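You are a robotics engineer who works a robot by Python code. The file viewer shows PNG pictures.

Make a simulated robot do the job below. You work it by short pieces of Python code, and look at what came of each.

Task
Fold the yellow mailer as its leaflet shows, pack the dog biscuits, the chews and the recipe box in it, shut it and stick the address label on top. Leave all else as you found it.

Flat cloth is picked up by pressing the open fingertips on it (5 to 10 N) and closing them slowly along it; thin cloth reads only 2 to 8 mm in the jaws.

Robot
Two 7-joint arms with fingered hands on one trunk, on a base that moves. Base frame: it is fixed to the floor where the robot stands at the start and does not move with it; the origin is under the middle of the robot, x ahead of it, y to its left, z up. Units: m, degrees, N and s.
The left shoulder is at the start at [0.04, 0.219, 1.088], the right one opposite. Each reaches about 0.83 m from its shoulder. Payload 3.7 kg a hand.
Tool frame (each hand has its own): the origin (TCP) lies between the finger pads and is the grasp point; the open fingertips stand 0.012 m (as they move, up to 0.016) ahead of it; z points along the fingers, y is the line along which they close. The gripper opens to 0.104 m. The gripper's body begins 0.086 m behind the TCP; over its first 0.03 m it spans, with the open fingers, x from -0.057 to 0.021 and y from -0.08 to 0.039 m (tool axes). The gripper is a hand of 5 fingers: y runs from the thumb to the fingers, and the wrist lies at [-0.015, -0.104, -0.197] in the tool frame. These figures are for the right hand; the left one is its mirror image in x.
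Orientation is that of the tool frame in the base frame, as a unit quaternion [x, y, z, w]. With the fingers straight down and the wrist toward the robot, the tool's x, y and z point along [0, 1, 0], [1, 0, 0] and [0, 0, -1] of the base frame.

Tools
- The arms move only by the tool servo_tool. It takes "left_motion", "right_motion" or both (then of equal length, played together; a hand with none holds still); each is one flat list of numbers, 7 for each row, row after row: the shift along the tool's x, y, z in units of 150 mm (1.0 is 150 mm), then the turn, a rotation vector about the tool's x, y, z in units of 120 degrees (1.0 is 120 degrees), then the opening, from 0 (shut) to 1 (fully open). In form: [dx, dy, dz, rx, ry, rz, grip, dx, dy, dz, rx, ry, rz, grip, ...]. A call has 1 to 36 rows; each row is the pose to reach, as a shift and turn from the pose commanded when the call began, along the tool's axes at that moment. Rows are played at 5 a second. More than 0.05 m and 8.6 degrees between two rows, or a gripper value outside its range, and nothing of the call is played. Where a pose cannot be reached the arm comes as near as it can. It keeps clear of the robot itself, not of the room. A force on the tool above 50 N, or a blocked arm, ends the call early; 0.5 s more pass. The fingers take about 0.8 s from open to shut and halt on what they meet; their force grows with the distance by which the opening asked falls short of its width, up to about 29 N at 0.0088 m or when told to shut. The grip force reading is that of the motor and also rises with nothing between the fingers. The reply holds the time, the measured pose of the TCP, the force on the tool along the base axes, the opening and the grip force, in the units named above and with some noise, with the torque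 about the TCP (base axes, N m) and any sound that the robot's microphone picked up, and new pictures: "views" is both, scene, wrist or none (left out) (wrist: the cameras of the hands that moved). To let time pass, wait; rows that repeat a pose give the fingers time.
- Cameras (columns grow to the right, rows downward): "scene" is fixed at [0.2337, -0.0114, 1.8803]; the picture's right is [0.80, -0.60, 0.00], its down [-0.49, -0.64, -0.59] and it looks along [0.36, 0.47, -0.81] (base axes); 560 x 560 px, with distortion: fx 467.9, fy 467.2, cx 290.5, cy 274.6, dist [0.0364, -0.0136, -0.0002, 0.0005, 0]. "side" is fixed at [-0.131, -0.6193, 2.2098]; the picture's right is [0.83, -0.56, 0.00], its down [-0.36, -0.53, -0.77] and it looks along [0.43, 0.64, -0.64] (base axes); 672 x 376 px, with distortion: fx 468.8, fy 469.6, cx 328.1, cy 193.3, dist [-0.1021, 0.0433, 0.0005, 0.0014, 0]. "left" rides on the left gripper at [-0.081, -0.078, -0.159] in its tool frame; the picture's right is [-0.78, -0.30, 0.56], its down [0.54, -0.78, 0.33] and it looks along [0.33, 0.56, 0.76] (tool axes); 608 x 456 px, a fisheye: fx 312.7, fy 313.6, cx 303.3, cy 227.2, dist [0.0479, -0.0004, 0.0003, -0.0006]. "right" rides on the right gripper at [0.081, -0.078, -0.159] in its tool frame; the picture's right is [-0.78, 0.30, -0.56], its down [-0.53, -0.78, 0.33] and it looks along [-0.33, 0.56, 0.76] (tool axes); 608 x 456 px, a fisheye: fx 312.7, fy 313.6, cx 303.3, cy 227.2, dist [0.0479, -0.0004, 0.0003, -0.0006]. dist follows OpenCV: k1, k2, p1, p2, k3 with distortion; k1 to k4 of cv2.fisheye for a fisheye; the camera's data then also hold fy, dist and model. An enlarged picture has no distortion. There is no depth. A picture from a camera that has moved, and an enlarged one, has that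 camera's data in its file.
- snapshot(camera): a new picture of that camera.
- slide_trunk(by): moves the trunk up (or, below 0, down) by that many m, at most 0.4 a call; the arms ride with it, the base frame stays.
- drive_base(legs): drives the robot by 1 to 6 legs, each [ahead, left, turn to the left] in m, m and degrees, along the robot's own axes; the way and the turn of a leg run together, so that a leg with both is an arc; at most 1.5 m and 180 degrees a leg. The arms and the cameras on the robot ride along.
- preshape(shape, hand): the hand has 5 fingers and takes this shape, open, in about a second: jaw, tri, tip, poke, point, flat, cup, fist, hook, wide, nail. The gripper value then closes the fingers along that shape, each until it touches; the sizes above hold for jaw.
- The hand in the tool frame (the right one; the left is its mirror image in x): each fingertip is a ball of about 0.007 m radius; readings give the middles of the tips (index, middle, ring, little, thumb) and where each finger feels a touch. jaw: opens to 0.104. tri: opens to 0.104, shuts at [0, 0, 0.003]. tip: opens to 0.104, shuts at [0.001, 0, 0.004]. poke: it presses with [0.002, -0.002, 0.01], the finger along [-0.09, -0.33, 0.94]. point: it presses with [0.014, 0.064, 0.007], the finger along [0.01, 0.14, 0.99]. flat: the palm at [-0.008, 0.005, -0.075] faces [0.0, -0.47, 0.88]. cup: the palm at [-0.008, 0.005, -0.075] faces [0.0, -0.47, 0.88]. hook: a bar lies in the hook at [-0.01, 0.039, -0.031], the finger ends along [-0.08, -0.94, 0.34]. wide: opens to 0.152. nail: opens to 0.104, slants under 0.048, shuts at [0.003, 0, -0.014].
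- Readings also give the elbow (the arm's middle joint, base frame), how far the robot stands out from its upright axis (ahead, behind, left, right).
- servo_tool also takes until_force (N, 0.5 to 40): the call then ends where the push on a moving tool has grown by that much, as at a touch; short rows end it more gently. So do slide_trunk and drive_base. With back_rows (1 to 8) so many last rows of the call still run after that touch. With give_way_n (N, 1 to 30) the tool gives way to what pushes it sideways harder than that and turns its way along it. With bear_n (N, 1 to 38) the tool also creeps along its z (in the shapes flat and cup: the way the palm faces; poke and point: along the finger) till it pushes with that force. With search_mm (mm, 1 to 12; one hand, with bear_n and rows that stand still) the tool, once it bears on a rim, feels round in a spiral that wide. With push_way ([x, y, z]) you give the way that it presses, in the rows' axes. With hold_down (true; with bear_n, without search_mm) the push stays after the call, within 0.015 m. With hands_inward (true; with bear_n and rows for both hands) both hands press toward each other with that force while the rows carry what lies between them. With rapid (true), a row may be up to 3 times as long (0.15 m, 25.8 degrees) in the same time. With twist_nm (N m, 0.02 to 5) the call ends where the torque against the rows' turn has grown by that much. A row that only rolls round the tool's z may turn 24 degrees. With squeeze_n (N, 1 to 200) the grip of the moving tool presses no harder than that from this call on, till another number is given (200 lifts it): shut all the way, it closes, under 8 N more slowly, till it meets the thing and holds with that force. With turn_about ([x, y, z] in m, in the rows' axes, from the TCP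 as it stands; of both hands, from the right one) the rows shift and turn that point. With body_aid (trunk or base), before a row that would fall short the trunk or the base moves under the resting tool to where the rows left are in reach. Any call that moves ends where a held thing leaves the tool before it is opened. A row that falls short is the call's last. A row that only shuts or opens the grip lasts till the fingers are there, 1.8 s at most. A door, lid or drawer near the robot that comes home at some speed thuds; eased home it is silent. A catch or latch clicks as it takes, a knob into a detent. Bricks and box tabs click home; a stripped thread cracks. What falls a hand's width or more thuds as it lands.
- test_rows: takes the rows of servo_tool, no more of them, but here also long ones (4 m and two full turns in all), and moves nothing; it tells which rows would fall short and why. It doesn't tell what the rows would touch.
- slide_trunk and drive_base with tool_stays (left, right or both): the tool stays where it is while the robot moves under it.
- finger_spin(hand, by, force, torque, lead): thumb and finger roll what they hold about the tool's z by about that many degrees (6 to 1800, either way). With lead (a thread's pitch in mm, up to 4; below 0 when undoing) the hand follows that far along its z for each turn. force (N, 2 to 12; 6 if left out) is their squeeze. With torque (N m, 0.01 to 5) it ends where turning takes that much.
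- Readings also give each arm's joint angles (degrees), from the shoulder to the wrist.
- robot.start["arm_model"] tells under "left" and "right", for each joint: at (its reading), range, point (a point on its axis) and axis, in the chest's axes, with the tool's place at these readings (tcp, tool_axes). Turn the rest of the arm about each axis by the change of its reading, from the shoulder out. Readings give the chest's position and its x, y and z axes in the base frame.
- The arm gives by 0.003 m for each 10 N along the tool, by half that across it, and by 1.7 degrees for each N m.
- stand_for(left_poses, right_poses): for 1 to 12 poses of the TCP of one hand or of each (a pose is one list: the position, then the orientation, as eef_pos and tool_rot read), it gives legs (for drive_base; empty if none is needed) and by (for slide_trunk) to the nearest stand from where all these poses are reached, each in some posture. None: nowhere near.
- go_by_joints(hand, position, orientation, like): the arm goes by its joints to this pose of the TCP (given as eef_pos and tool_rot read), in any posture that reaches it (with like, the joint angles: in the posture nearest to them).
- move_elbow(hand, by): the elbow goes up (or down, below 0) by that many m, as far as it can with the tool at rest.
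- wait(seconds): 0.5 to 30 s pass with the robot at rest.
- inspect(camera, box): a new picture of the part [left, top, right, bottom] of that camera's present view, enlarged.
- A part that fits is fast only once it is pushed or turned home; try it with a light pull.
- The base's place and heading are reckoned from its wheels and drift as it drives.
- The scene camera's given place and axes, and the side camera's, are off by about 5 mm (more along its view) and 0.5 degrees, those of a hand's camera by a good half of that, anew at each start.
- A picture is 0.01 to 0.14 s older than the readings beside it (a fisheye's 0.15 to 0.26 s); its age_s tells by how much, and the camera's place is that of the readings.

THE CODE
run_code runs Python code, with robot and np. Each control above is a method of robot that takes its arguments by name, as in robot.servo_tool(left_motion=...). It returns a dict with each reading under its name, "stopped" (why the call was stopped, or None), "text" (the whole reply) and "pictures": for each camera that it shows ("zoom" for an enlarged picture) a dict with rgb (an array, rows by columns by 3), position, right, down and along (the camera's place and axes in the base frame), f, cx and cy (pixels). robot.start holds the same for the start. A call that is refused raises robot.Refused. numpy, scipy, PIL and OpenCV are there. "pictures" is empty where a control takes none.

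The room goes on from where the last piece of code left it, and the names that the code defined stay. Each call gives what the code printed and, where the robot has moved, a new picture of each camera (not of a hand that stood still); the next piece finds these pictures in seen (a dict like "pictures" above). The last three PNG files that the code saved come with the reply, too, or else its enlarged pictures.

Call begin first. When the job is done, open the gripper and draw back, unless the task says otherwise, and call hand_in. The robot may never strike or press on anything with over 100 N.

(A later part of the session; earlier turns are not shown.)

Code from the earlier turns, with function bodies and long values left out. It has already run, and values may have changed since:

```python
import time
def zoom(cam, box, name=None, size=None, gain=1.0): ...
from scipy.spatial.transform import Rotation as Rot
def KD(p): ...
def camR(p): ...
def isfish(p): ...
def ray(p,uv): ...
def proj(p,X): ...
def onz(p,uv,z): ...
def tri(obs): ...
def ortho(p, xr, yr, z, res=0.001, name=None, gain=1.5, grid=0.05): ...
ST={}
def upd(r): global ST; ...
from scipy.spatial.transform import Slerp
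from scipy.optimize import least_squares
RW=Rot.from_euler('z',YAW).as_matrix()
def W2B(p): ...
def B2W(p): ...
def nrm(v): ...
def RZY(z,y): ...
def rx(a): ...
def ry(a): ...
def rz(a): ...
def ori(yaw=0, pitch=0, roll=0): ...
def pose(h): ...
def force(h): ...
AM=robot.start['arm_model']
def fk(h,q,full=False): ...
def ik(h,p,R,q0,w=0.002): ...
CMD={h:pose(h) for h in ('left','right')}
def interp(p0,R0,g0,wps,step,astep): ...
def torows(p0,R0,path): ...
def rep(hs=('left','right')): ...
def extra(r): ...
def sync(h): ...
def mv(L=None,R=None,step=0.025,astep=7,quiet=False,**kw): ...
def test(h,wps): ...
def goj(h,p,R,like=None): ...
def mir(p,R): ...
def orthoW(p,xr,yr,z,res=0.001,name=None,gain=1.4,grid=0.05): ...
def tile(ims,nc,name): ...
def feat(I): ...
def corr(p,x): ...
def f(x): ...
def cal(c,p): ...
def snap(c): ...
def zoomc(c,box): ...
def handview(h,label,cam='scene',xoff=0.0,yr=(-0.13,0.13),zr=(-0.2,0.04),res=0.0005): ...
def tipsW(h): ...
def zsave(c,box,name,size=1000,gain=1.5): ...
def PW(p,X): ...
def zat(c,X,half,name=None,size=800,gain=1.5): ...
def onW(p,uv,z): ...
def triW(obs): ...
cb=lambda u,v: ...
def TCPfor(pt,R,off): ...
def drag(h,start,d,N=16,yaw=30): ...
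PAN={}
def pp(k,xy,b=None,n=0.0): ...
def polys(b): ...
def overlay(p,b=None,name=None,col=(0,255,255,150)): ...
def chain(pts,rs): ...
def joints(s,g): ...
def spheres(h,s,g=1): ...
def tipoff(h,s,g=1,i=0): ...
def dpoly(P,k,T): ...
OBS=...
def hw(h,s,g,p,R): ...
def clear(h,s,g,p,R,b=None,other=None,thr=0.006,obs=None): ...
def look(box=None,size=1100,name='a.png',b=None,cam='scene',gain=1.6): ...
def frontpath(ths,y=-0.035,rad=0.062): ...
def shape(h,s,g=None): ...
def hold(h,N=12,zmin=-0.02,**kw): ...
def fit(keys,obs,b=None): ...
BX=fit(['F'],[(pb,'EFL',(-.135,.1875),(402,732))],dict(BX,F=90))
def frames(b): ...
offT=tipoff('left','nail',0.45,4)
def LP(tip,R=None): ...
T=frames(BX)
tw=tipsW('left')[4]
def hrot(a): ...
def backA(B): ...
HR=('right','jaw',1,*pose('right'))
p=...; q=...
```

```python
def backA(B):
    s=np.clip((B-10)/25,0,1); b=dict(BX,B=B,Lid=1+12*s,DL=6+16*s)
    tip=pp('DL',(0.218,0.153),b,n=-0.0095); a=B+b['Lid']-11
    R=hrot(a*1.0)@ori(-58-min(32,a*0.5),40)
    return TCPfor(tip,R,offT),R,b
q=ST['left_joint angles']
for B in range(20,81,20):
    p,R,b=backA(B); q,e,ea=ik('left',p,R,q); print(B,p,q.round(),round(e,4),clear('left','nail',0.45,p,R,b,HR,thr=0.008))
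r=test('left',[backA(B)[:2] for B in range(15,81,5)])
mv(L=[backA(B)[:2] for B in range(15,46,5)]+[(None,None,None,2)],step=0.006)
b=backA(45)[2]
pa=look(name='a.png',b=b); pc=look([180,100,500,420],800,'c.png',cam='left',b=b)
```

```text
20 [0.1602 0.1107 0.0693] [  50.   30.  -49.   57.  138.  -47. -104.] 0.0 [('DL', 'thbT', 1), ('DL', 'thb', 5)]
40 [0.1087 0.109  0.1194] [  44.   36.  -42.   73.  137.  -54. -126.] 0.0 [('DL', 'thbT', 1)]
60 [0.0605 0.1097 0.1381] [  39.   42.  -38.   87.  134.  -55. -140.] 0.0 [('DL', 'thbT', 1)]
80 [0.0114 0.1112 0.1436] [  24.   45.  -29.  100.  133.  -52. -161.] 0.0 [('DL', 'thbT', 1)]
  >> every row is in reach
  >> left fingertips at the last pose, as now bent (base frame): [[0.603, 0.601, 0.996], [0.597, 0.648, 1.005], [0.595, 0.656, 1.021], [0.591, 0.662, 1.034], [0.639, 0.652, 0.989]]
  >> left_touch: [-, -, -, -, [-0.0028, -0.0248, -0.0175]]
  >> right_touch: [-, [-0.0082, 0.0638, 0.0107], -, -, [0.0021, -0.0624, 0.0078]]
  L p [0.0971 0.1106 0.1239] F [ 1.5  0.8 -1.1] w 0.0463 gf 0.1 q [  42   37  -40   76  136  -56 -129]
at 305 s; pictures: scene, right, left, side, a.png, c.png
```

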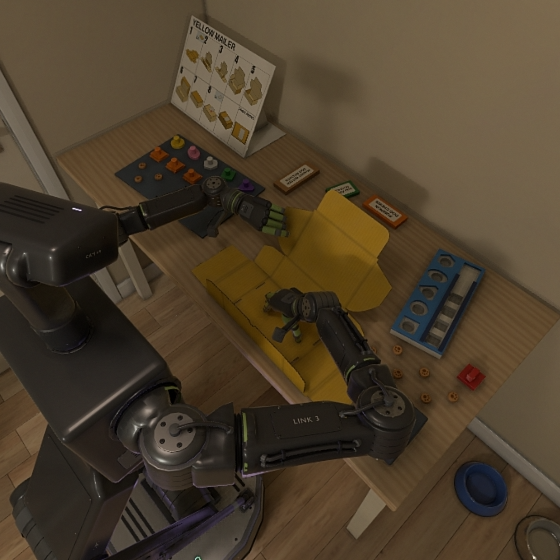

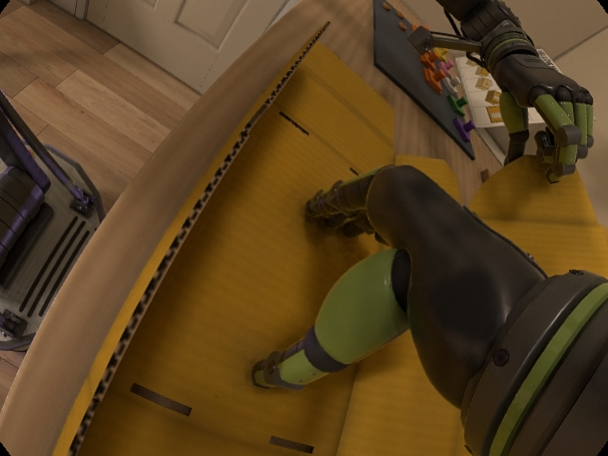

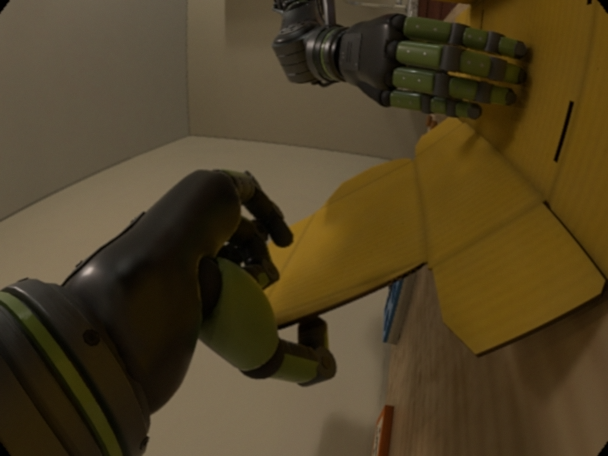

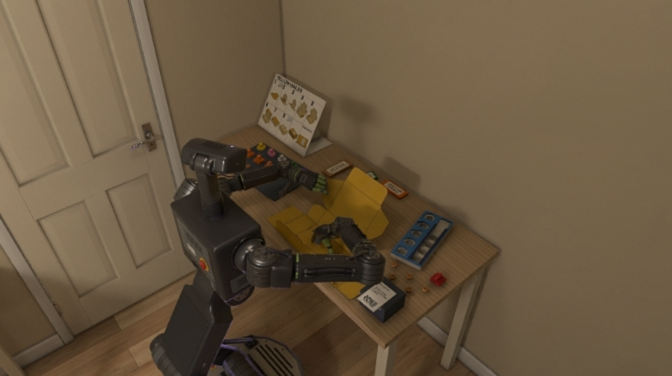

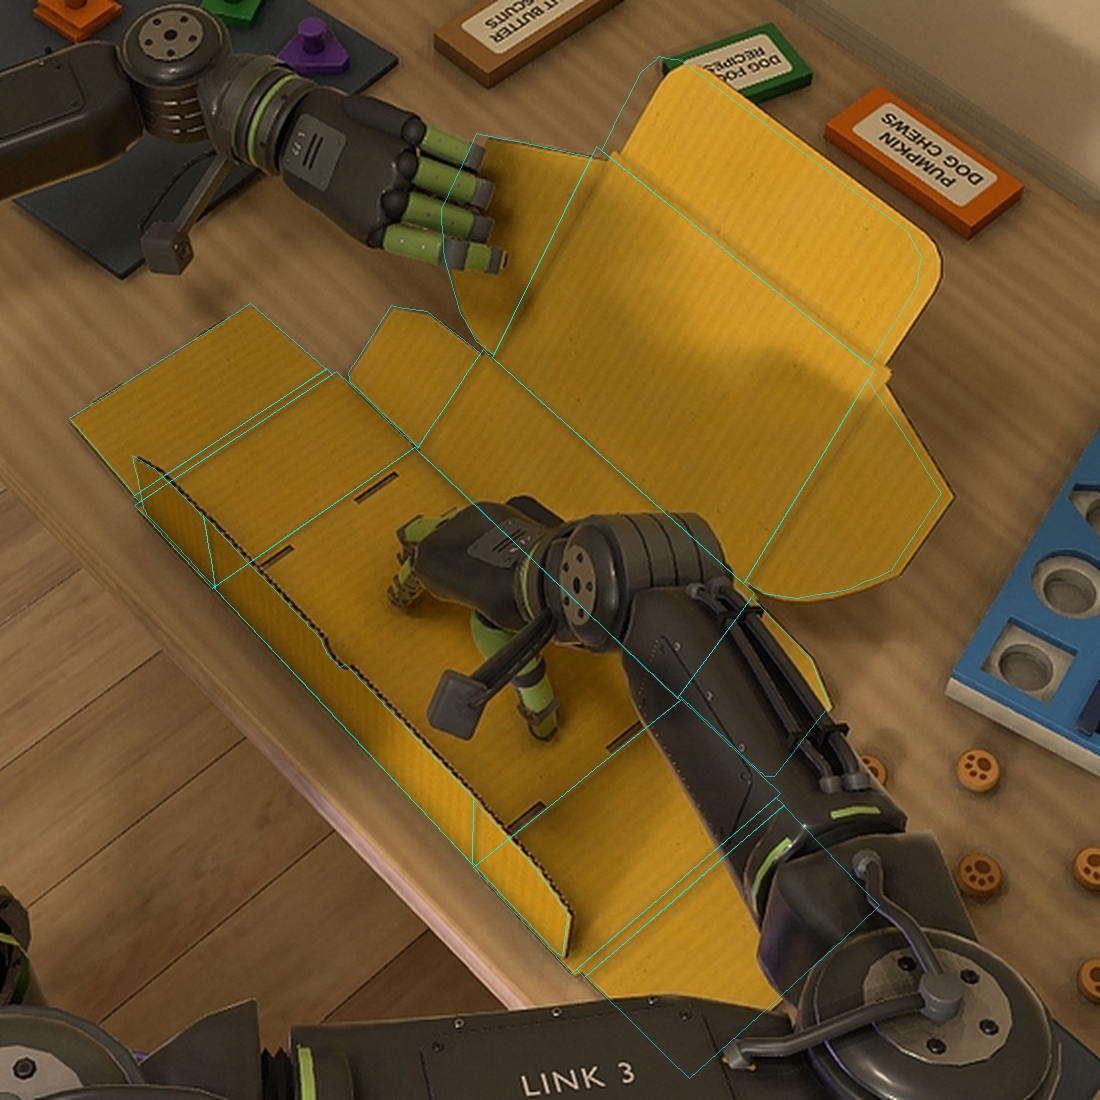

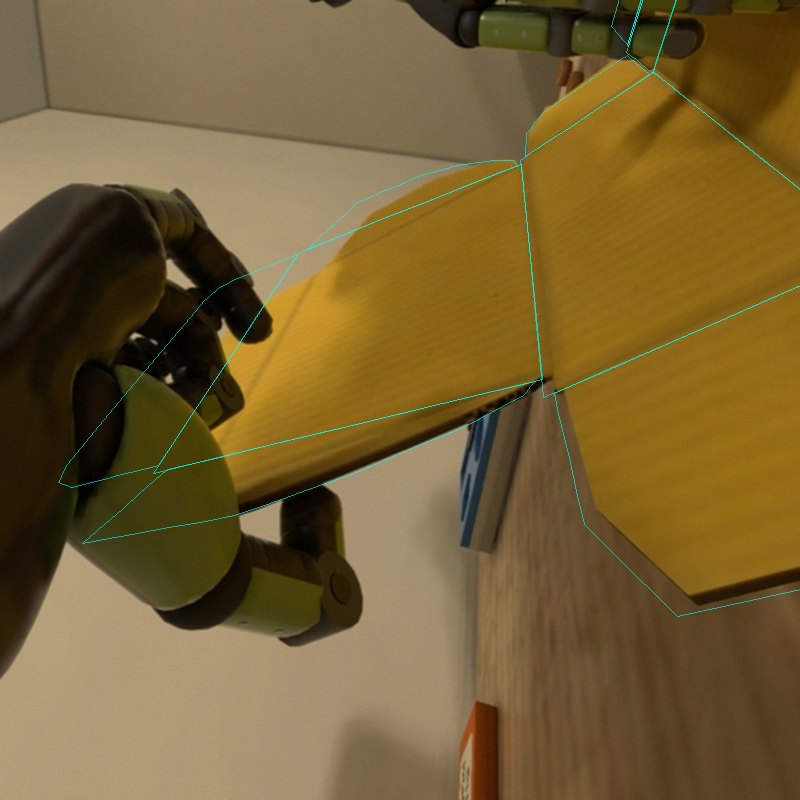

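```python
def backA(B):
    b=dict(BX,B=B,Lid=10,DL=28)
    tip=pp('DL',(0.222,0.151),b,n=-0.0095); a=B+2
    R=hrot(a*1.0)@ori(-58-min(32,a*0.5),40)
    return TCPfor(tip,R,offT),R,b
mv(L=[backA(B)[:2] for B in range(50,83,4)]+[(None,None,None,2)],step=0.006)
b=backA(82)[2]
pa=look(name='a.png',b=b); pc=look([180,100,500,420],800,'c.png',cam='left',b=b)
```

```text
>> left_touch: [-, -, -, -, [-0.0003, -0.0242, -0.015]]
  >> right_touch: [-, [-0.0072, 0.0621, 0.0107], -, -, [0.0034, -0.0633, 0.0077]]
  L p [0.005  0.108  0.1475] F [1.3 1.1 1.1] w 0.0463 gf 0.0 q [  21   42  -25  102  129  -53 -159]
at 312 s; pictures: scene, left, side, a.png, c.png
```

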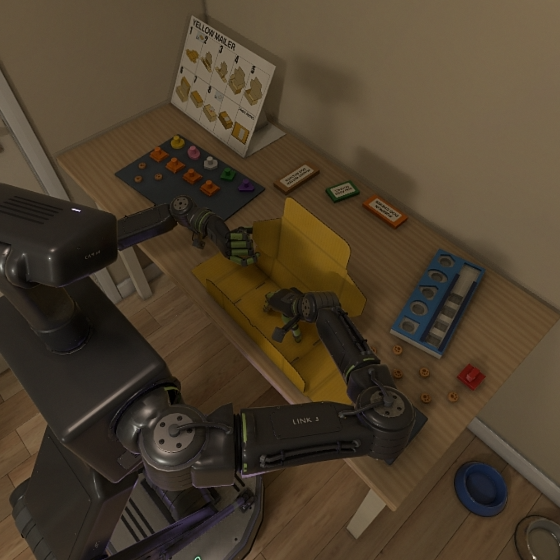

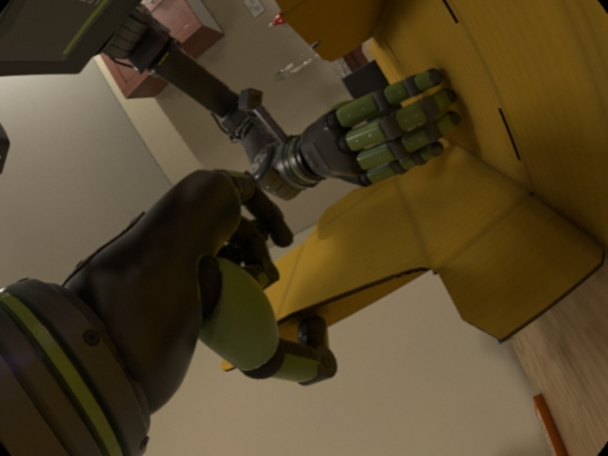

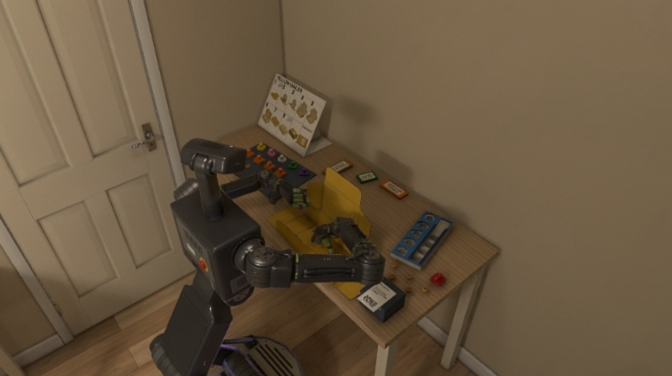

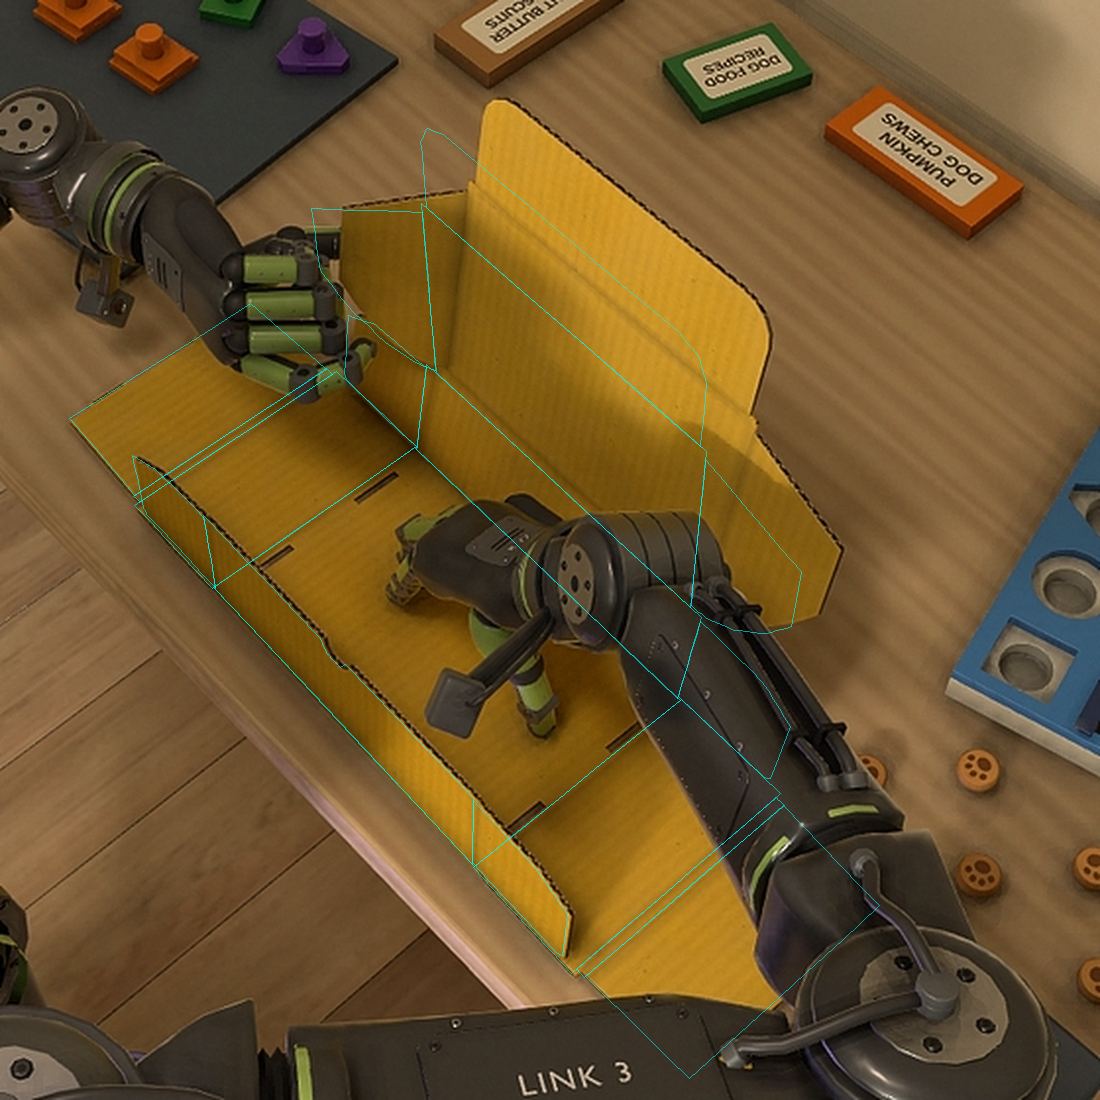

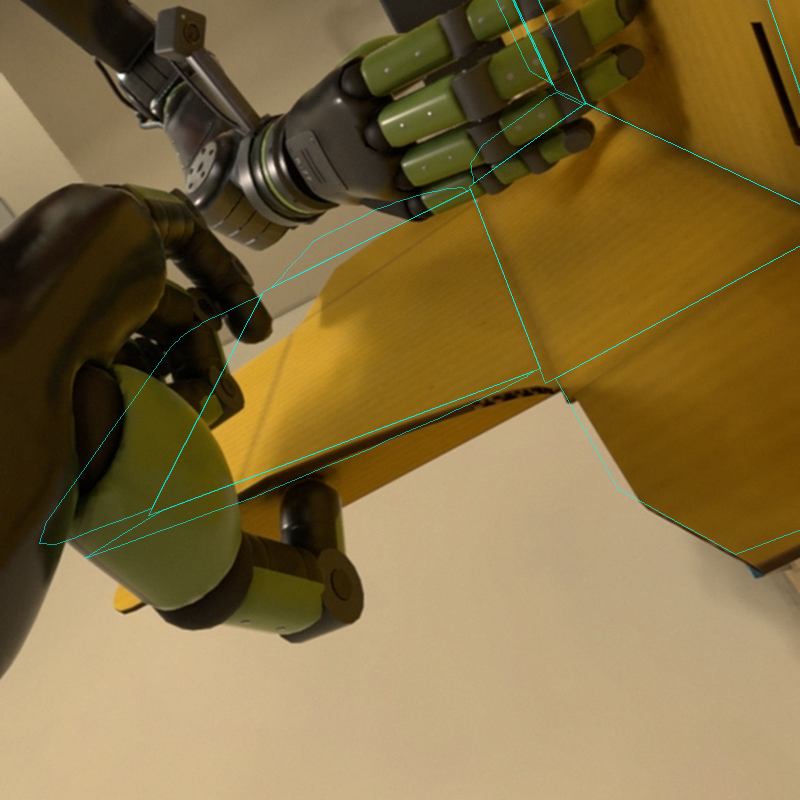

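```python
b=fit(['B','Lid','DL'],[(pa,'DL',(.274,.174),(342,207)),(pa,'Lid',(.304,.107),(470,182)),(pa,'Lid',(.304,-.107),(756,416)),(pa,'DR',(.274,-.174),(843,550)),(pc,'EBL',(.135,.1875),(757,574))],b)
mv(L=[backA(B)[:2] for B in range(78,21,-4)]+[(None,None,None,2)],step=0.008)
pa=look(name='a.png',b=dict(BX,B=40,Lid=-2,DL=15)); pc=look([180,100,500,420],800,'c.png',cam='left',b=dict(BX,B=40,Lid=-2,DL=15))
```

```text
{'B': 75.6, 'Lid': 7.0, 'DL': 46.9} res mm [0.2 2.7 1.6 3.8 0.7]
  >> right_touch: [-, [-0.0076, 0.061, 0.0111], -, -, [0.0026, -0.063, 0.0072]]
  L p [0.1474 0.1079 0.0893] F [ 0.3 -0.3 -0.8] w 0.0470 gf 0.0 q [  47   30  -42   62  133  -51 -109]
at 322 s; pictures: scene, left, side, a.png, c.png
```

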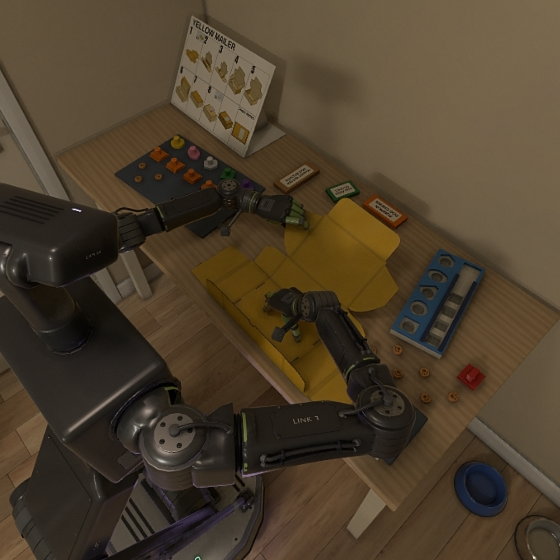

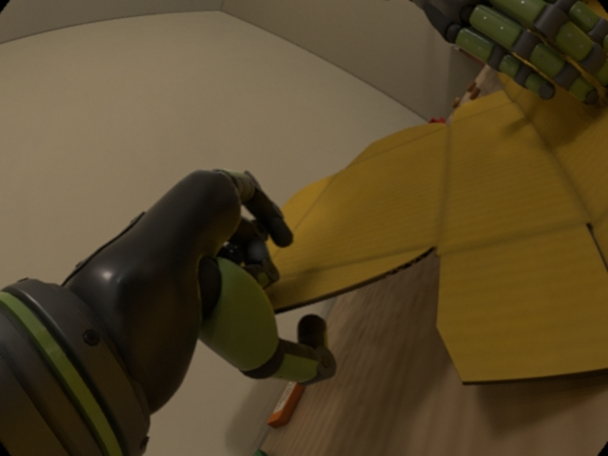

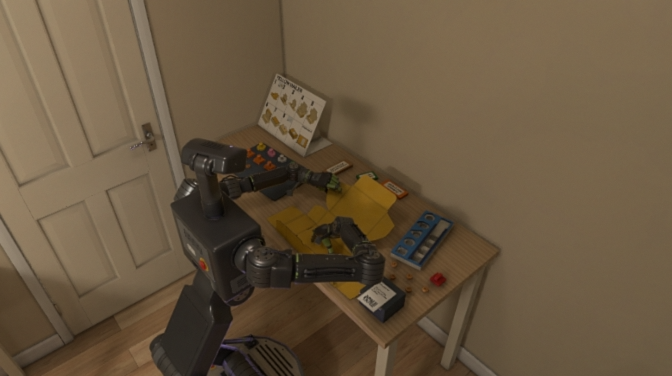

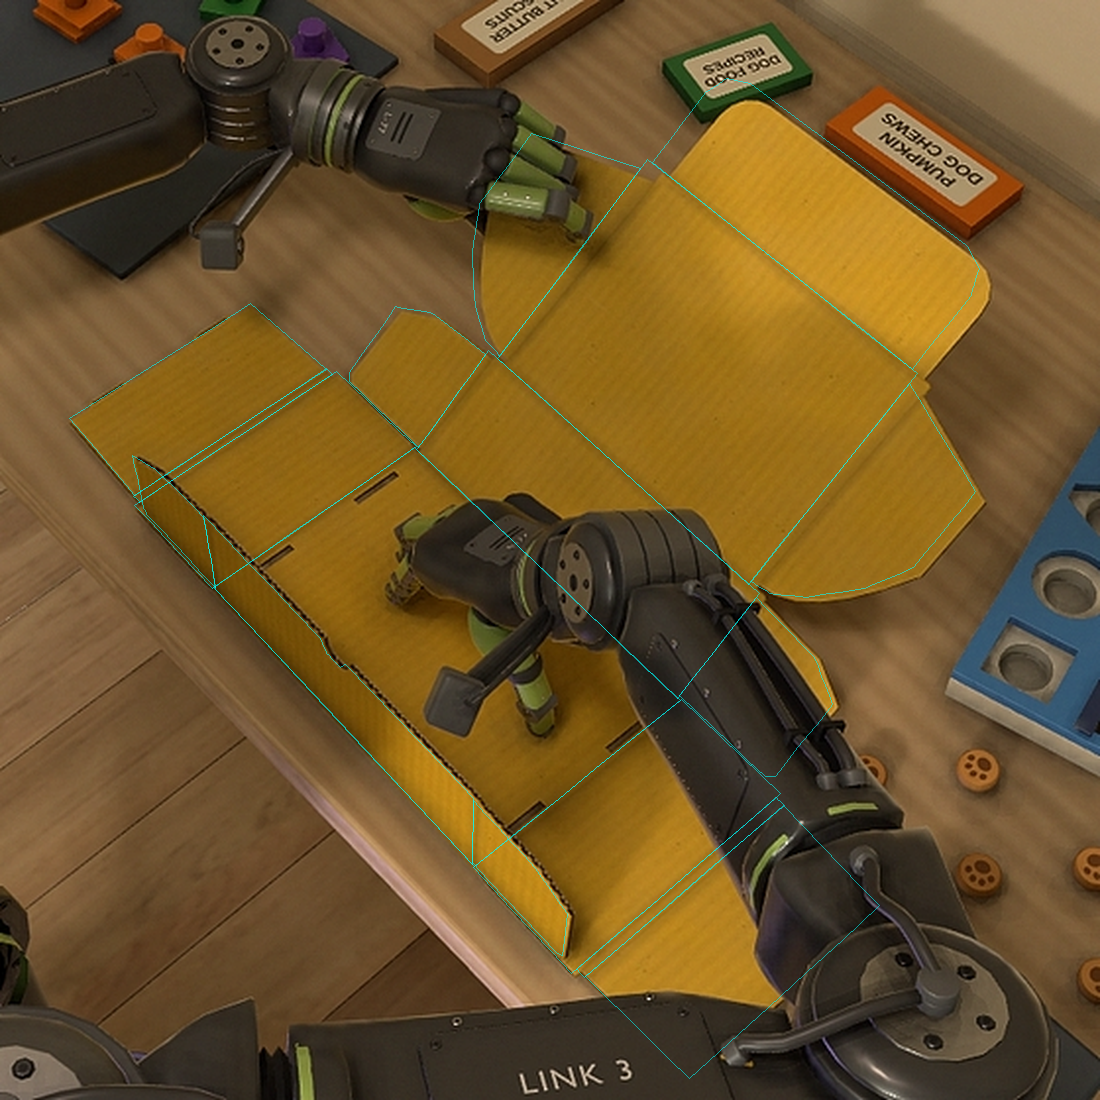

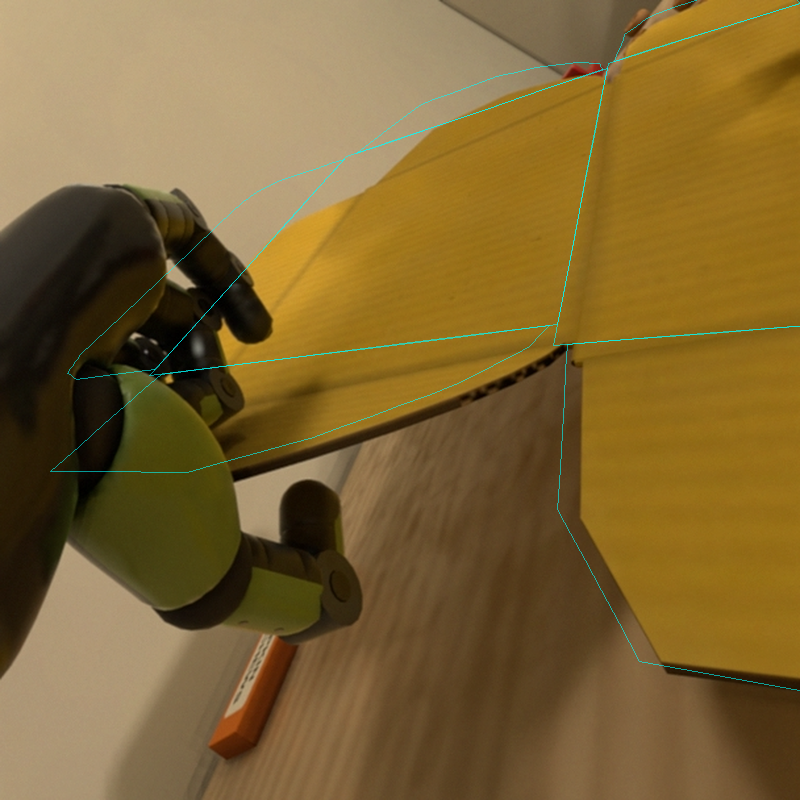

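```python
BX=fit(['B','Lid'],[(pa,'Lid',(.304,.107),(656,177)),(pa,'Lid',(.304,-.107),(930,387)),(pa,'DR',(.274,-.174),(986,502)),(pc,'EBL',(.135,.1875),(668,672))],dict(BX,B=36,Lid=-2,DL=15))
p,R=CMD['left']
mv(L=[(p+[-0.015,0.07,0.005],R),([0.05,0.3,0.16],ori(-60,20))],step=0.015)
def rodr(a,t):
    K=np.array([[0,-a[2],a[1]],[a[2],0,-a[0]],[-a[1],a[0],0]]); return np.eye(3)+np.sin(t)*K+(1-np.cos(t))*K@K
AX={h:[nrm(a) for a in AM[h]['axis']] for h in AM}; PT={h:np.array(AM[h]['point']) for h in AM}
def fk(h,q,full=False):
    m=AM[h]; R=np.eye(3); t=np.zeros(3); pts=[]
    for i in range(7):
        p=PT[h][i]; pts.append(R@p+t); Ri=rodr(AX[h][i],np.radians(q[i]-m['at'][i])); t=t+R@(p-Ri@p); R=R@Ri
    P=R@np.array(m['tcp'])+t; Rt=R@np.array(m['tool_axes']).T
    C=np.array(ST['chest axes']).T; c=np.array(ST['chest position'])+DCH
    P=B2W(C@P+c); Rt=RW.T@C@Rt
    if full: return P,Rt,B2W(np.array(pts)@C.T+c)
    return P,Rt
DCH=np.zeros(3)
def armsph(pts):
    s=np.linspace(0,1,8)[:,None]
    return np.vstack([pts[3]+(pts[5]-pts[3])*s,pts[2]+(pts[3]-pts[2])*s]),np.r_[np.linspace(0.065,0.043,8)*[1,.8,.8,.85,.9,.95,1,1],np.full(8,0.052)]
def alld(P,r,T,obs=None,skip=()):
    D=[dpoly(P,k,T)-r-0.001 for k in PAN if k not in skip]
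    for k,(lo,hi) in (obs or OBS).items():
        a=np.maximum(np.array(lo)-P,P-np.array(hi)); D.append(np.linalg.norm(np.maximum(0,a),axis=1)+np.minimum(a.max(1),0)-r)
    return np.array(D)
def armclear(h,q,b):
    P,r=armsph(fk(h,q,True)[2]); D=alld(P,r,frames(b)); i,j=np.unravel_index(D.argmin(),D.shape); return (list(PAN)+list(OBS))[i],int(j),round(D.min()*1000)
b125=dict(BX,B=125,Lid=4,DL=15); res_=[]
for s_ in ('jaw','wide'):
  for yaw in (60,70,80,90):
    for lean in (0,10,20):
      for fx in (-0.04,-0.03,-0.02,-0.01,0):
        for fy in (-0.05,-0.075):
          R=rz(BX['yaw'])@ry(-lean)@ori(yaw,0); tip=pp('base',(fx,fy),n=0.0085)
          p=TCPfor(tip,R,tipoff('right',s_,1,0)); P,r,lab=hw('right',s_,1,p,R)
          th=p+R@tipoff('right',s_,1,4)
          if th[0]<BX['x']-0.068: continue
          D=alld(P,r,frames(b125),skip=('base','OR','SR','IR'),obs={'disp':OBS['disp']})
          res_.append((round(D.min()*1000),s_,yaw,lean,fx,fy,[k for k in list(PAN)+['disp'] if k not in ('base','OR','SR','IR')][D.min(1).argmin()]))
for x in sorted(res_,reverse=True)[:12]: print(x)
```

```text
{'B': 41.6, 'Lid': -15.1} res mm [4.4 1.2 1.9 3.7]
  >> right_touch: [-, [-0.0084, 0.0623, 0.0119], -, -, [0.0041, -0.0619, 0.0077]]
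  L p [0.0489 0.3    0.1603] F [ 1.2 -0.3 -0.1] w 0.0470 gf 0.1 q [ 60  64 -53  85 120 -60 -54]
(0, 'wide', 80, 20, -0.02, -0.075, 'EFR')
(-1, 'wide', 80, 10, -0.03, -0.075, 'DR')
(-2, 'wide', 70, 20, 0, -0.075, 'EFR')
(-3, 'wide', 80, 10, -0.03, -0.05, 'DR')
(-3, 'wide', 70, 20, 0, -0.05, 'EFR')
(-5, 'wide', 90, 20, -0.04, -0.075, 'EFR')
(-5, 'wide', 80, 20, -0.01, -0.05, 'DR')
(-5, 'wide', 80, 20, -0.01, -0.075, 'DR')
(-5, 'wide', 80, 20, -0.02, -0.05, 'EFR')
(-6, 'wide', 90, 20, -0.03, -0.075, 'DR')
(-6, 'wide', 90, 20, -0.04, -0.05, 'F')
(-6, 'jaw', 90, 20, -0.04, -0.075, 'DR')
at 328 s; pictures: scene, left, side
```

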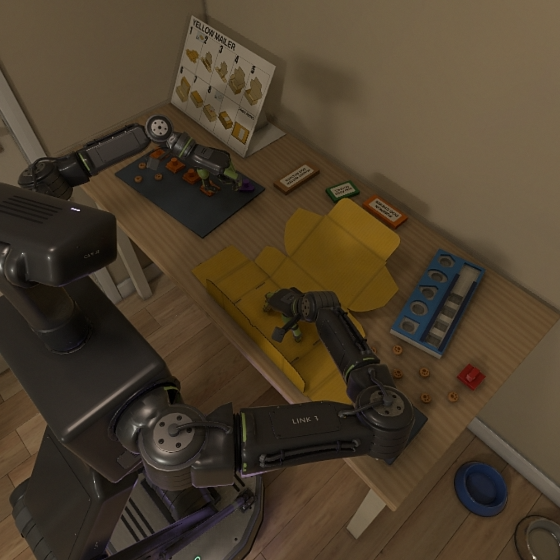

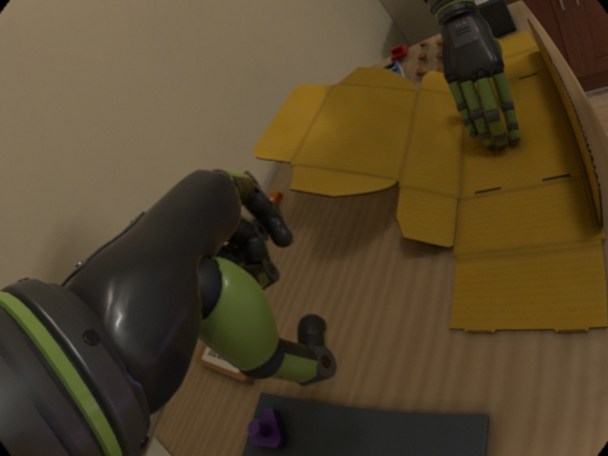

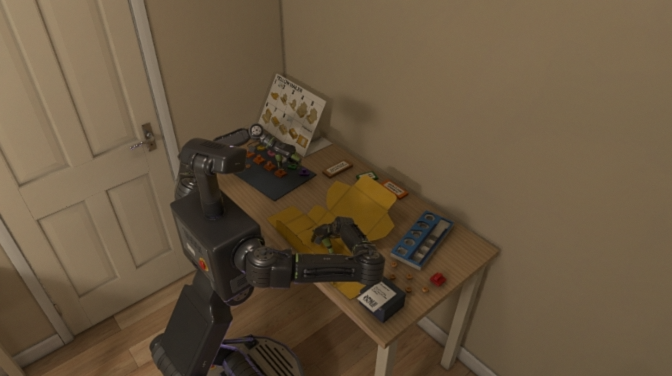

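```python
pl=snap('left')
BX=fit(['B','Lid','DL','T'],[(pa,'Lid',(.304,.107),(656,177)),(pa,'Lid',(.304,-.107),(930,387)),(pl,'EBL',(.135,.1875),(403,236)),(pl,'Lid',(.155,.107),(398,180)),(pl,'Lid',(.304,.107),(292,162)),(pl,'DL',(.274,.174),(291,188)),(pl,'T',(.369,.097),(255,154))],dict(BX,B=36,Lid=-2,DL=15))
def solve(h,s,g,fi,target,b,qp,q0=None,marg=0.005,other=None,wq=0.02,obs=None,Rpref=None,wR=0.0,skip=()):
    A,lab=spheres(h,s,g); off=tipoff(h,s,g,fi); T=frames(b); rg=np.array(AM[h]['range'])
    nm=['idxT','midT','ringT','litT','thbT']; m=np.where(np.isin(lab,nm),0.0,marg); m[np.isin(lab,['idx','mid','ring','lit'])]=0.002
    m=np.r_[m,np.full(16,0.02)]
    if other is not None: P2,r2,_=hw(*other)
    def f(q):
        P,R,pts=fk(h,q,True); S,ra=armsph(pts); X=np.vstack([A[:,:3]@R.T+P,S]); r=np.r_[A[:,3],ra]
        D=alld(X,r,T,obs,skip); D[-len(obs or OBS):]-=0.004; d=D.min(0)
        if other is not None: d=np.minimum(d,(np.linalg.norm(X[:,None]-P2[::3],axis=-1)-r[:,None]-r2[::3]).min(1)-0.02)
        lim=np.maximum(0,np.maximum(rg[:,0]+18-q,q-rg[:,1]+15))
        sing=max(0,20-abs(q[5]))*0.2
        o=[(P+R@off-target)*3000,np.minimum(d-m,0)*700,(q-qp)*wq,lim*0.3,[sing,max(0,35-q[3])*0.3]]
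        if Rpref is not None: o.append(Rot.from_matrix(R.T@Rpref).as_rotvec()*57*wR)
        return np.concatenate(o)
    q0=np.clip(np.array(qp if q0 is None else q0,float),rg[:,0]+3.1,rg[:,1]-3.1)
    s_=least_squares(f,q0,bounds=(rg[:,0]+3,rg[:,1]-3),max_nfev=40,x_scale=10,ftol=1e-4)
    P,R=fk(h,s_.x); return s_.x,P,R,s_.cost
def desc(R):
    a=R@np.array([0,0.6,0.8]); return 'axis',a.round(2),'z',R[:,2].round(2),'x',R[:,0].round(2)
t0=time.time()
for s_,fi in (('flat',1),('point',0)):
    qp,_,_=ik('left',np.array([0.08,0.18,0.0]),ori(-75,10),ST['left_joint angles'])
    for B in (38,55,75,95,110,125):
        b=dict(BX,B=B,Lid=-3+(B-38)*0.08); tg=pp('Lid',(0.16,0.095),b,n=-0.0095)
        q,P,R,c=solve('left',s_,1,fi,tg,b,qp); qp=q
        print(s_,B,q.round(),round(c,1),*desc(R),clear('left',s_,1,P,R,b,thr=0.002))
print(time.time()-t0)
```

```text
{'B': 37.3, 'Lid': -8.1, 'DL': 21.1, 'T': -1.8} res mm [5.3 1.9 2.2 3.9 6.6 6.2 6.3]
flat 38 [ 43.  53. -64. 102.  78. -27.  -5.] 33.2 axis [ 0.5  -0.66 -0.55] z [ 0.09 -0.37 -0.93] x [ 0.68  0.7  -0.21] [('Lid', 'midT', -6), ('Lid', 'mid', -4), ('DL', 'mid', -4), ('DL', 'ring', -3), ('DL', 'midT', -3), ('B', 'midT', -2), ('B', 'mid', -2), ('B', 'idxT', -1), ('EBL', 'lit', 0), ('DL', 'ringT', 1), ('EBL', 'litT', 2)]
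flat 55 [ 21.  48. -44. 105.  66. -19. -18.] 32.1 axis [ 0.65 -0.66 -0.37] z [ 0.36 -0.37 -0.85] x [ 0.71  0.7  -0.01] [('Lid', 'midT', -6), ('Lid', 'mid', -4), ('DL', 'mid', -4), ('DL', 'ring', -3), ('DL', 'midT', -3), ('B', 'midT', -2), ('B', 'idxT', -1), ('B', 'mid', -1), ('EBL', 'lit', 0), ('EBL', 'litT', 1), ('DL', 'ringT', 1)]
flat 75 [  4.  37. -25. 105.  89. -19. -64.] 34.2 axis [ 0.72 -0.67 -0.18] z [ 0.57 -0.4  -0.72] x [0.69 0.7  0.16] [('Lid', 'midT', -6), ('Lid', 'mid', -4), ('DL', 'midT', -4), ('DL', 'mid', -4), ('DL', 'ring', -3), ('B', 'midT', -2), ('B', 'mid', 0), ('EBL', 'lit', 0), ('B', 'idxT', 1), ('EBL', 'litT', 1), ('DL', 'ringT', 2)]
flat 95 [ -0.  39. -23. 107. 103. -20. -76.] 52.8 axis [ 0.68 -0.72 -0.15] z [ 0.54 -0.46 -0.71] x [0.73 0.67 0.12] [('Lid', 'midT', -6), ('DL', 'mid', -6), ('Lid', 'mid', -5), ('DL', 'midT', -5), ('DL', 'ring', -3), ('B', 'midT', 1), ('EBL', 'lit', 1), ('EBL', 'litT', 2)]
flat 110 [ -2.  42. -24. 109. 110. -20. -80.] 102.3 axis [ 0.65 -0.74 -0.16] z [ 0.5  -0.49 -0.71] x [0.76 0.64 0.09] [('DL', 'mid', -9), ('DL', 'midT', -8), ('Lid', 'midT', -7), ('Lid', 'mid', -7), ('DL', 'ring', -2), ('EBL', 'lit', 2)]
flat 125 [  11.   42.  -25.   92.  124.  -50. -105.] 11.8 axis [ 0.35 -0.92 -0.18] z [ 0.41 -0.58 -0.71] x [0.91 0.29 0.29] [('Lid', 'mid', -1), ('DL', 'mid', -1), ('DL', 'idx', -1), ('Lid', 'midT', 0), ('DL', 'midT', 0)]
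point 38 [ 46.  42. -56.  75. 124. -42. -79.] 24.2 axis [ 0.38 -0.84 -0.38] z [ 0.25 -0.45 -0.86] x [0.92 0.39 0.06] [('Lid', 'idxT', -7), ('Lid', 'idx', -3), ('DL', 'idx', -3), ('DL', 'idxT', -2), ('B', 'idxT', 0), ('EBL', 'thbT', 0), ('EBL', 'midT', 0), ('EBL', 'mid', 0), ('DL', 'mid', 0)]
point 55 [ 35.  43. -46.  84. 125. -36. -97.] 24.6 axis [ 0.48 -0.85 -0.24] z [ 0.5  -0.46 -0.74] x [0.86 0.39 0.33] [('Lid', 'idxT', -7), ('Lid', 'idx', -3), ('DL', 'idxT', -3), ('DL', 'idx', -3), ('B', 'idxT', 0), ('EBL', 'thbT', 0), ('EBL', 'midT', 0), ('EBL', 'mid', 0), ('DL', 'mid', 0), ('EBL', 'thb', 2)]
point 75 [  22.   41.  -33.   90.  134.  -35. -126.] 25.3 axis [ 0.53 -0.85 -0.04] z [ 0.72 -0.47 -0.51] x [0.69 0.4  0.6 ] [('Lid', 'idxT', -6), ('Lid', 'idx', -3), ('DL', 'idxT', -3), ('DL', 'idx', -3), ('EBL', 'thbT', 0), ('EBL', 'midT', 0), ('EBL', 'mid', 0), ('DL', 'mid', 0), ('B', 'idxT', 1), ('EBL', 'thb', 2)]
point 95 [  20.   44.  -33.   92.  140.  -37. -132.] 56.7 axis [ 0.48 -0.88 -0.01] z [ 0.71 -0.52 -0.48] x [0.69 0.38 0.61] [('Lid', 'idx', -6), ('DL', 'idx', -6), ('Lid', 'idxT', -5), ('DL', 'idxT', -5), ('DL', 'mid', -2), ('EBL', 'mid', 0), ('EBL', 'midT', 1), ('DL', 'palm', 1)]
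point 110 [ 38.  48. -49.  86. 135. -51. -96.] 0.5 axis [ 0.21 -0.95 -0.24] z [ 0.25 -0.59 -0.77] x [0.97 0.17 0.18] [('DL', 'thbT', 0), ('Lid', 'idxT', 2), ('Lid', 'idx', 2), ('DL', 'idx', 2)]
point 125 [ 37.  50. -50.  87. 135. -53. -96.] 0.0 axis [ 0.16 -0.95 -0.26] z [ 0.2  -0.59 -0.78] x [0.98 0.13 0.16] [('Lid', 'idxT', 2)]
10.172803163528442
at 330 s; pictures: none, as the robot has not moved
```

```python
def dpoly(P,k,T,side=0):
    R,t=T[k]; L=(P-t)@R; poly=np.array(PAN[k][3]); a=poly; b=np.roll(poly,-1,0); e=b-a
    w=L[:,None,:2]-a; s=np.clip((w*e).sum(-1)/(e*e).sum(-1),0,1); d=np.linalg.norm(w-s[...,None]*e,axis=-1).min(1)
    x,y=L[:,0:1],L[:,1:2]; ins=(((a[:,1]>y)!=(b[:,1]>y))&(x<(e[:,0]*(y-a[:,1])/(e[:,1]+1e-12)+a[:,0]))).sum(1)%2==1
    if side==0: return np.hypot(np.where(ins,0,d),L[:,2])
    n=L[:,2]*side
    return np.where(ins,np.where(n>0,n,np.maximum(n,-d-0.01)),np.where(n>0,np.hypot(d,n),d+np.maximum(n,-0.01)*np.exp(-d/0.01)))
SIDE={}
def alld(P,r,T,obs=None,skip=()):
    D=[dpoly(P,k,T,SIDE.get(k,0))-r-0.001 for k in PAN if k not in skip]
    for k,(lo,hi) in (obs or OBS).items():
        a=np.maximum(np.array(lo)-P,P-np.array(hi)); D.append(np.linalg.norm(np.maximum(0,a),axis=1)+np.minimum(a.max(1),0)-r)
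    return np.array(D)
SIDE={'B':-1,'Lid':-1,'DL':-1,'EBL':-1}
SOL={}
def bB(B): return dict(BX,B=B,Lid=np.interp(B,[37,70,100,125],[-6,6,4,5]))
def tgB(B,n=-0.0095): return pp('Lid',(np.interp(B,[37,70,100],[0.2,0.19,0.165]),0.093),bB(B),n=n)
for s_,fi in (('flat',1),('point',0),('jaw',1)):
    R0=ori(-100,10) if s_!='jaw' else RZY([0,-1,-0.3],[1,0,0.6])
    qp,_,_=ik('left',TCPfor(tgB(125),R0,tipoff('left',s_,1,fi)),R0,ST['left_joint angles'])
    for B in (125,110,95,80,65,50,37):
        b=bB(B); q,P,R,c=solve('left',s_,1,fi,tgB(B),b,qp); qp=q; SOL[s_,B]=(q,P,R)
        print(s_,B,q.round(),round(c,1),*desc(R),clear('left',s_,1,P,R,b,thr=0.001))
```

```text
flat 125 [ 57.  44. -63.  73. 126. -90. -36.] 0.4 axis [-0.38 -0.77 -0.51] z [-0.69 -0.24 -0.68] x [ 0.66  0.16 -0.73] [('Lid', 'idxT', 0)]
flat 110 [ 56.  43. -63.  69. 135. -89. -21.] 0.1 axis [-0.36 -0.85 -0.37] z [-0.8  -0.41 -0.43] x [ 0.37  0.24 -0.9 ] [('Lid', 'idxT', 0), ('EBL', 'litT', 0)]
flat 95 [ 65.  37. -68.  59. 136. -97.  -5.] 0.1 axis [-0.44 -0.81 -0.39] z [-0.88 -0.38 -0.28] x [ 0.13  0.37 -0.92] [('Lid', 'idxT', 0), ('EBL', 'litT', 0)]
flat 80 [ 68.  35. -69.  55. 140. -97.  12.] 0.1 axis [-0.4  -0.85 -0.35] z [-0.86 -0.5  -0.09] x [-0.15  0.44 -0.89] [('Lid', 'idxT', 0), ('Lid', 'ringT', 0), ('EBL', 'litT', 0), ('DL', 'ringT', 0)]
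flat 65 [ 67.  30. -71.  42. 149. -98.  19.] 0.9 axis [-0.33 -0.92 -0.19] z [-0.77 -0.62  0.15] x [-0.42  0.32 -0.85] [('Lid', 'idxT', -1), ('Lid', 'ringT', -1), ('DL', 'ringT', -1)]
flat 50 [ 63.  25. -65.  31. 155. -97.  37.] 11.2 axis [-0.16 -0.99  0.01] z [-0.5  -0.73  0.48] x [-0.77  0.12 -0.62] [('Lid', 'ringT', -4), ('DL', 'ringT', -3), ('DL', 'litT', -1), ('Lid', 'idxT', 0)]
flat 37 [ 60.  20. -54.  21. 149. -95.  50.] 41.0 axis [-0.02 -1.    0.06] z [-0.26 -0.76  0.6 ] x [-0.92 -0.   -0.4 ] [('Lid', 'ringT', -3), ('DL', 'litT', -2), ('DL', 'ringT', -2), ('Lid', 'idxT', -1), ('DL', 'idxT', 0)]
point 125 [ 63.  42. -64.  81. 113. -76. -71.] 0.0 axis [-0.13 -0.72 -0.68] z [-0.03 -0.17 -0.98] x [ 0.98 -0.17  0.  ] []
point 110 [ 64.  41. -64.  80. 113. -74. -71.] 0.0 axis [-0.07 -0.73 -0.68] z [ 0.02 -0.18 -0.98] x [ 0.99 -0.13  0.04] []
point 95 [ 65.  41. -63.  78. 112. -72. -71.] 0.0 axis [-0.   -0.74 -0.67] z [ 0.07 -0.19 -0.98] x [ 0.99 -0.08  0.08] []
point 80 [ 65.  37. -62.  67. 117. -74. -62.] 0.0 axis [-0.03 -0.8  -0.61] z [-0.13 -0.28 -0.95] x [ 0.98  0.09 -0.15] []
point 65 [ 57.  26. -57.  36. 144. -84. -75.] 0.4 axis [-0.01 -0.99 -0.12] z [-0.29 -0.73 -0.62] x [ 0.88  0.05 -0.47] []
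point 50 [ 57.  23. -58.  30. 144. -81. -66.] 7.6 axis [ 0.08 -0.99 -0.14] z [-0.32 -0.76 -0.57] x [ 0.76  0.15 -0.63] [('Lid', 'idx', -1), ('DL', 'idx', -1), ('Lid', 'idxT', 0), ('DL', 'thbT', 0), ('DL', 'idxT', 0)]
point 37 [ 58.  22. -61.  27. 144. -78. -53.] 39.6 axis [ 0.13 -0.97 -0.2 ] z [-0.39 -0.77 -0.5 ] x [ 0.56  0.24 -0.8 ] [('Lid', 'idx', -2), ('DL', 'thbT', -2), ('DL', 'thb', -2), ('DL', 'idx', -2), ('Lid', 'idxT', -1), ('DL', 'idxT', -1)]
jaw 125 [ 16.  50. -38.  99. 142. -42. -48.] 0.1 axis [ 0.31 -0.95 -0.07] z [-0.19 -0.87 -0.46] x [ 0.61  0.26 -0.75] [('Lid', 'idxT', 0)]
jaw 110 [ 24.  49. -42.  93. 144. -46. -30.] 0.1 axis [ 0.26 -0.96 -0.06] z [-0.33 -0.9  -0.29] x [ 0.37  0.16 -0.91] [('Lid', 'idxT', 1)]
jaw 95 [ 32.  47. -46.  88. 145. -50. -14.] 0.1 axis [ 0.22 -0.97 -0.07] z [-0.41 -0.9  -0.15] x [ 0.13  0.1  -0.99] [('Lid', 'idxT', 1)]
jaw 80 [ 36.  45. -49.  81. 149. -53.  -2.] 0.1 axis [ 0.21 -0.98 -0.03] z [-0.42 -0.91  0.04] x [-0.1   0.01 -0.99] [('Lid', 'idxT', 0)]
jaw 65 [ 40.  40. -49.  73. 149. -56.  13.] 0.1 axis [ 0.22 -0.98 -0.01] z [-0.37 -0.91  0.21] x [-0.35 -0.07 -0.93] [('Lid', 'idxT', 0)]
jaw 50 [ 47.  37. -55.  63. 149. -59.  32.] 0.1 axis [ 0.22 -0.97 -0.06] z [-0.26 -0.9   0.34] x [-0.65 -0.1  -0.75] [('Lid', 'idxT', 0)]
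jaw 37 [ 51.  32. -58.  52. 148. -64.  48.] 0.1 axis [ 0.21 -0.97 -0.11] z [-0.13 -0.9   0.42] x [-0.85 -0.12 -0.52] [('Lid', 'idxT', 0)]
at 330 s; pictures: none, as the robot has not moved
```

```python
shape('left','jaw')
Bs=[37,50,65,80,95,110,125]; SL=Slerp(Bs,Rot.from_matrix([SOL['jaw',B][2] for B in Bs]))
def backB(B,n=-0.0105):
    R=SL(np.clip(B,37,125)).as_matrix(); 
    if B>125: R=hrot(B-125)@R
    return TCPfor(tgB(B,n),R,tipoff('left','jaw',1,1)),R
p1,R1=backB(37,-0.022)
wp=[([0.1,0.3,0.18],ori(-70,35)),(p1+[0,0.11,0.05],R1),(p1+[0,0.1,0.005],R1),(p1,R1)]
for p,R,g in interp(*CMD['left'],1,wp,0.04,25): print(p,clear('left','jaw',1,p,R,bB(37),thr=0.012))
test('left',wp+[backB(B) for B in range(40,131,5)])
```

```text
>> right_touch: [-, [-0.0086, 0.0617, 0.0106], -, -, [0.004, -0.0629, 0.0087]]
[0.075 0.3   0.17 ] []
[0.1  0.3  0.18] []
[0.1016 0.2867 0.1752] []
[0.1032 0.2733 0.1703] []
[0.1047 0.26   0.1655] []
[0.1063 0.2467 0.1607] []
[0.1079 0.2334 0.1559] []
[0.1095 0.22   0.151 ] []
[0.1095 0.215  0.1285] []
[0.1095 0.21   0.106 ] [('pieces', 'wrist', -3)]
[0.1095 0.1767 0.1044] [('pieces', 'wrist', -4)]
[0.1095 0.1434 0.1027] [('pieces', 'wrist', 2)]
[0.1095 0.11   0.101 ] [('EBL', 'palm', 10)]
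  >> every row is in reach
  >> left fingertips at the last pose, as now bent (base frame): [[0.58, 0.584, 0.938], [0.592, 0.588, 0.927], [0.603, 0.597, 0.918], [0.612, 0.62, 0.914], [0.494, 0.626, 0.87]]
at 333 s; pictures: scene, left, side
```

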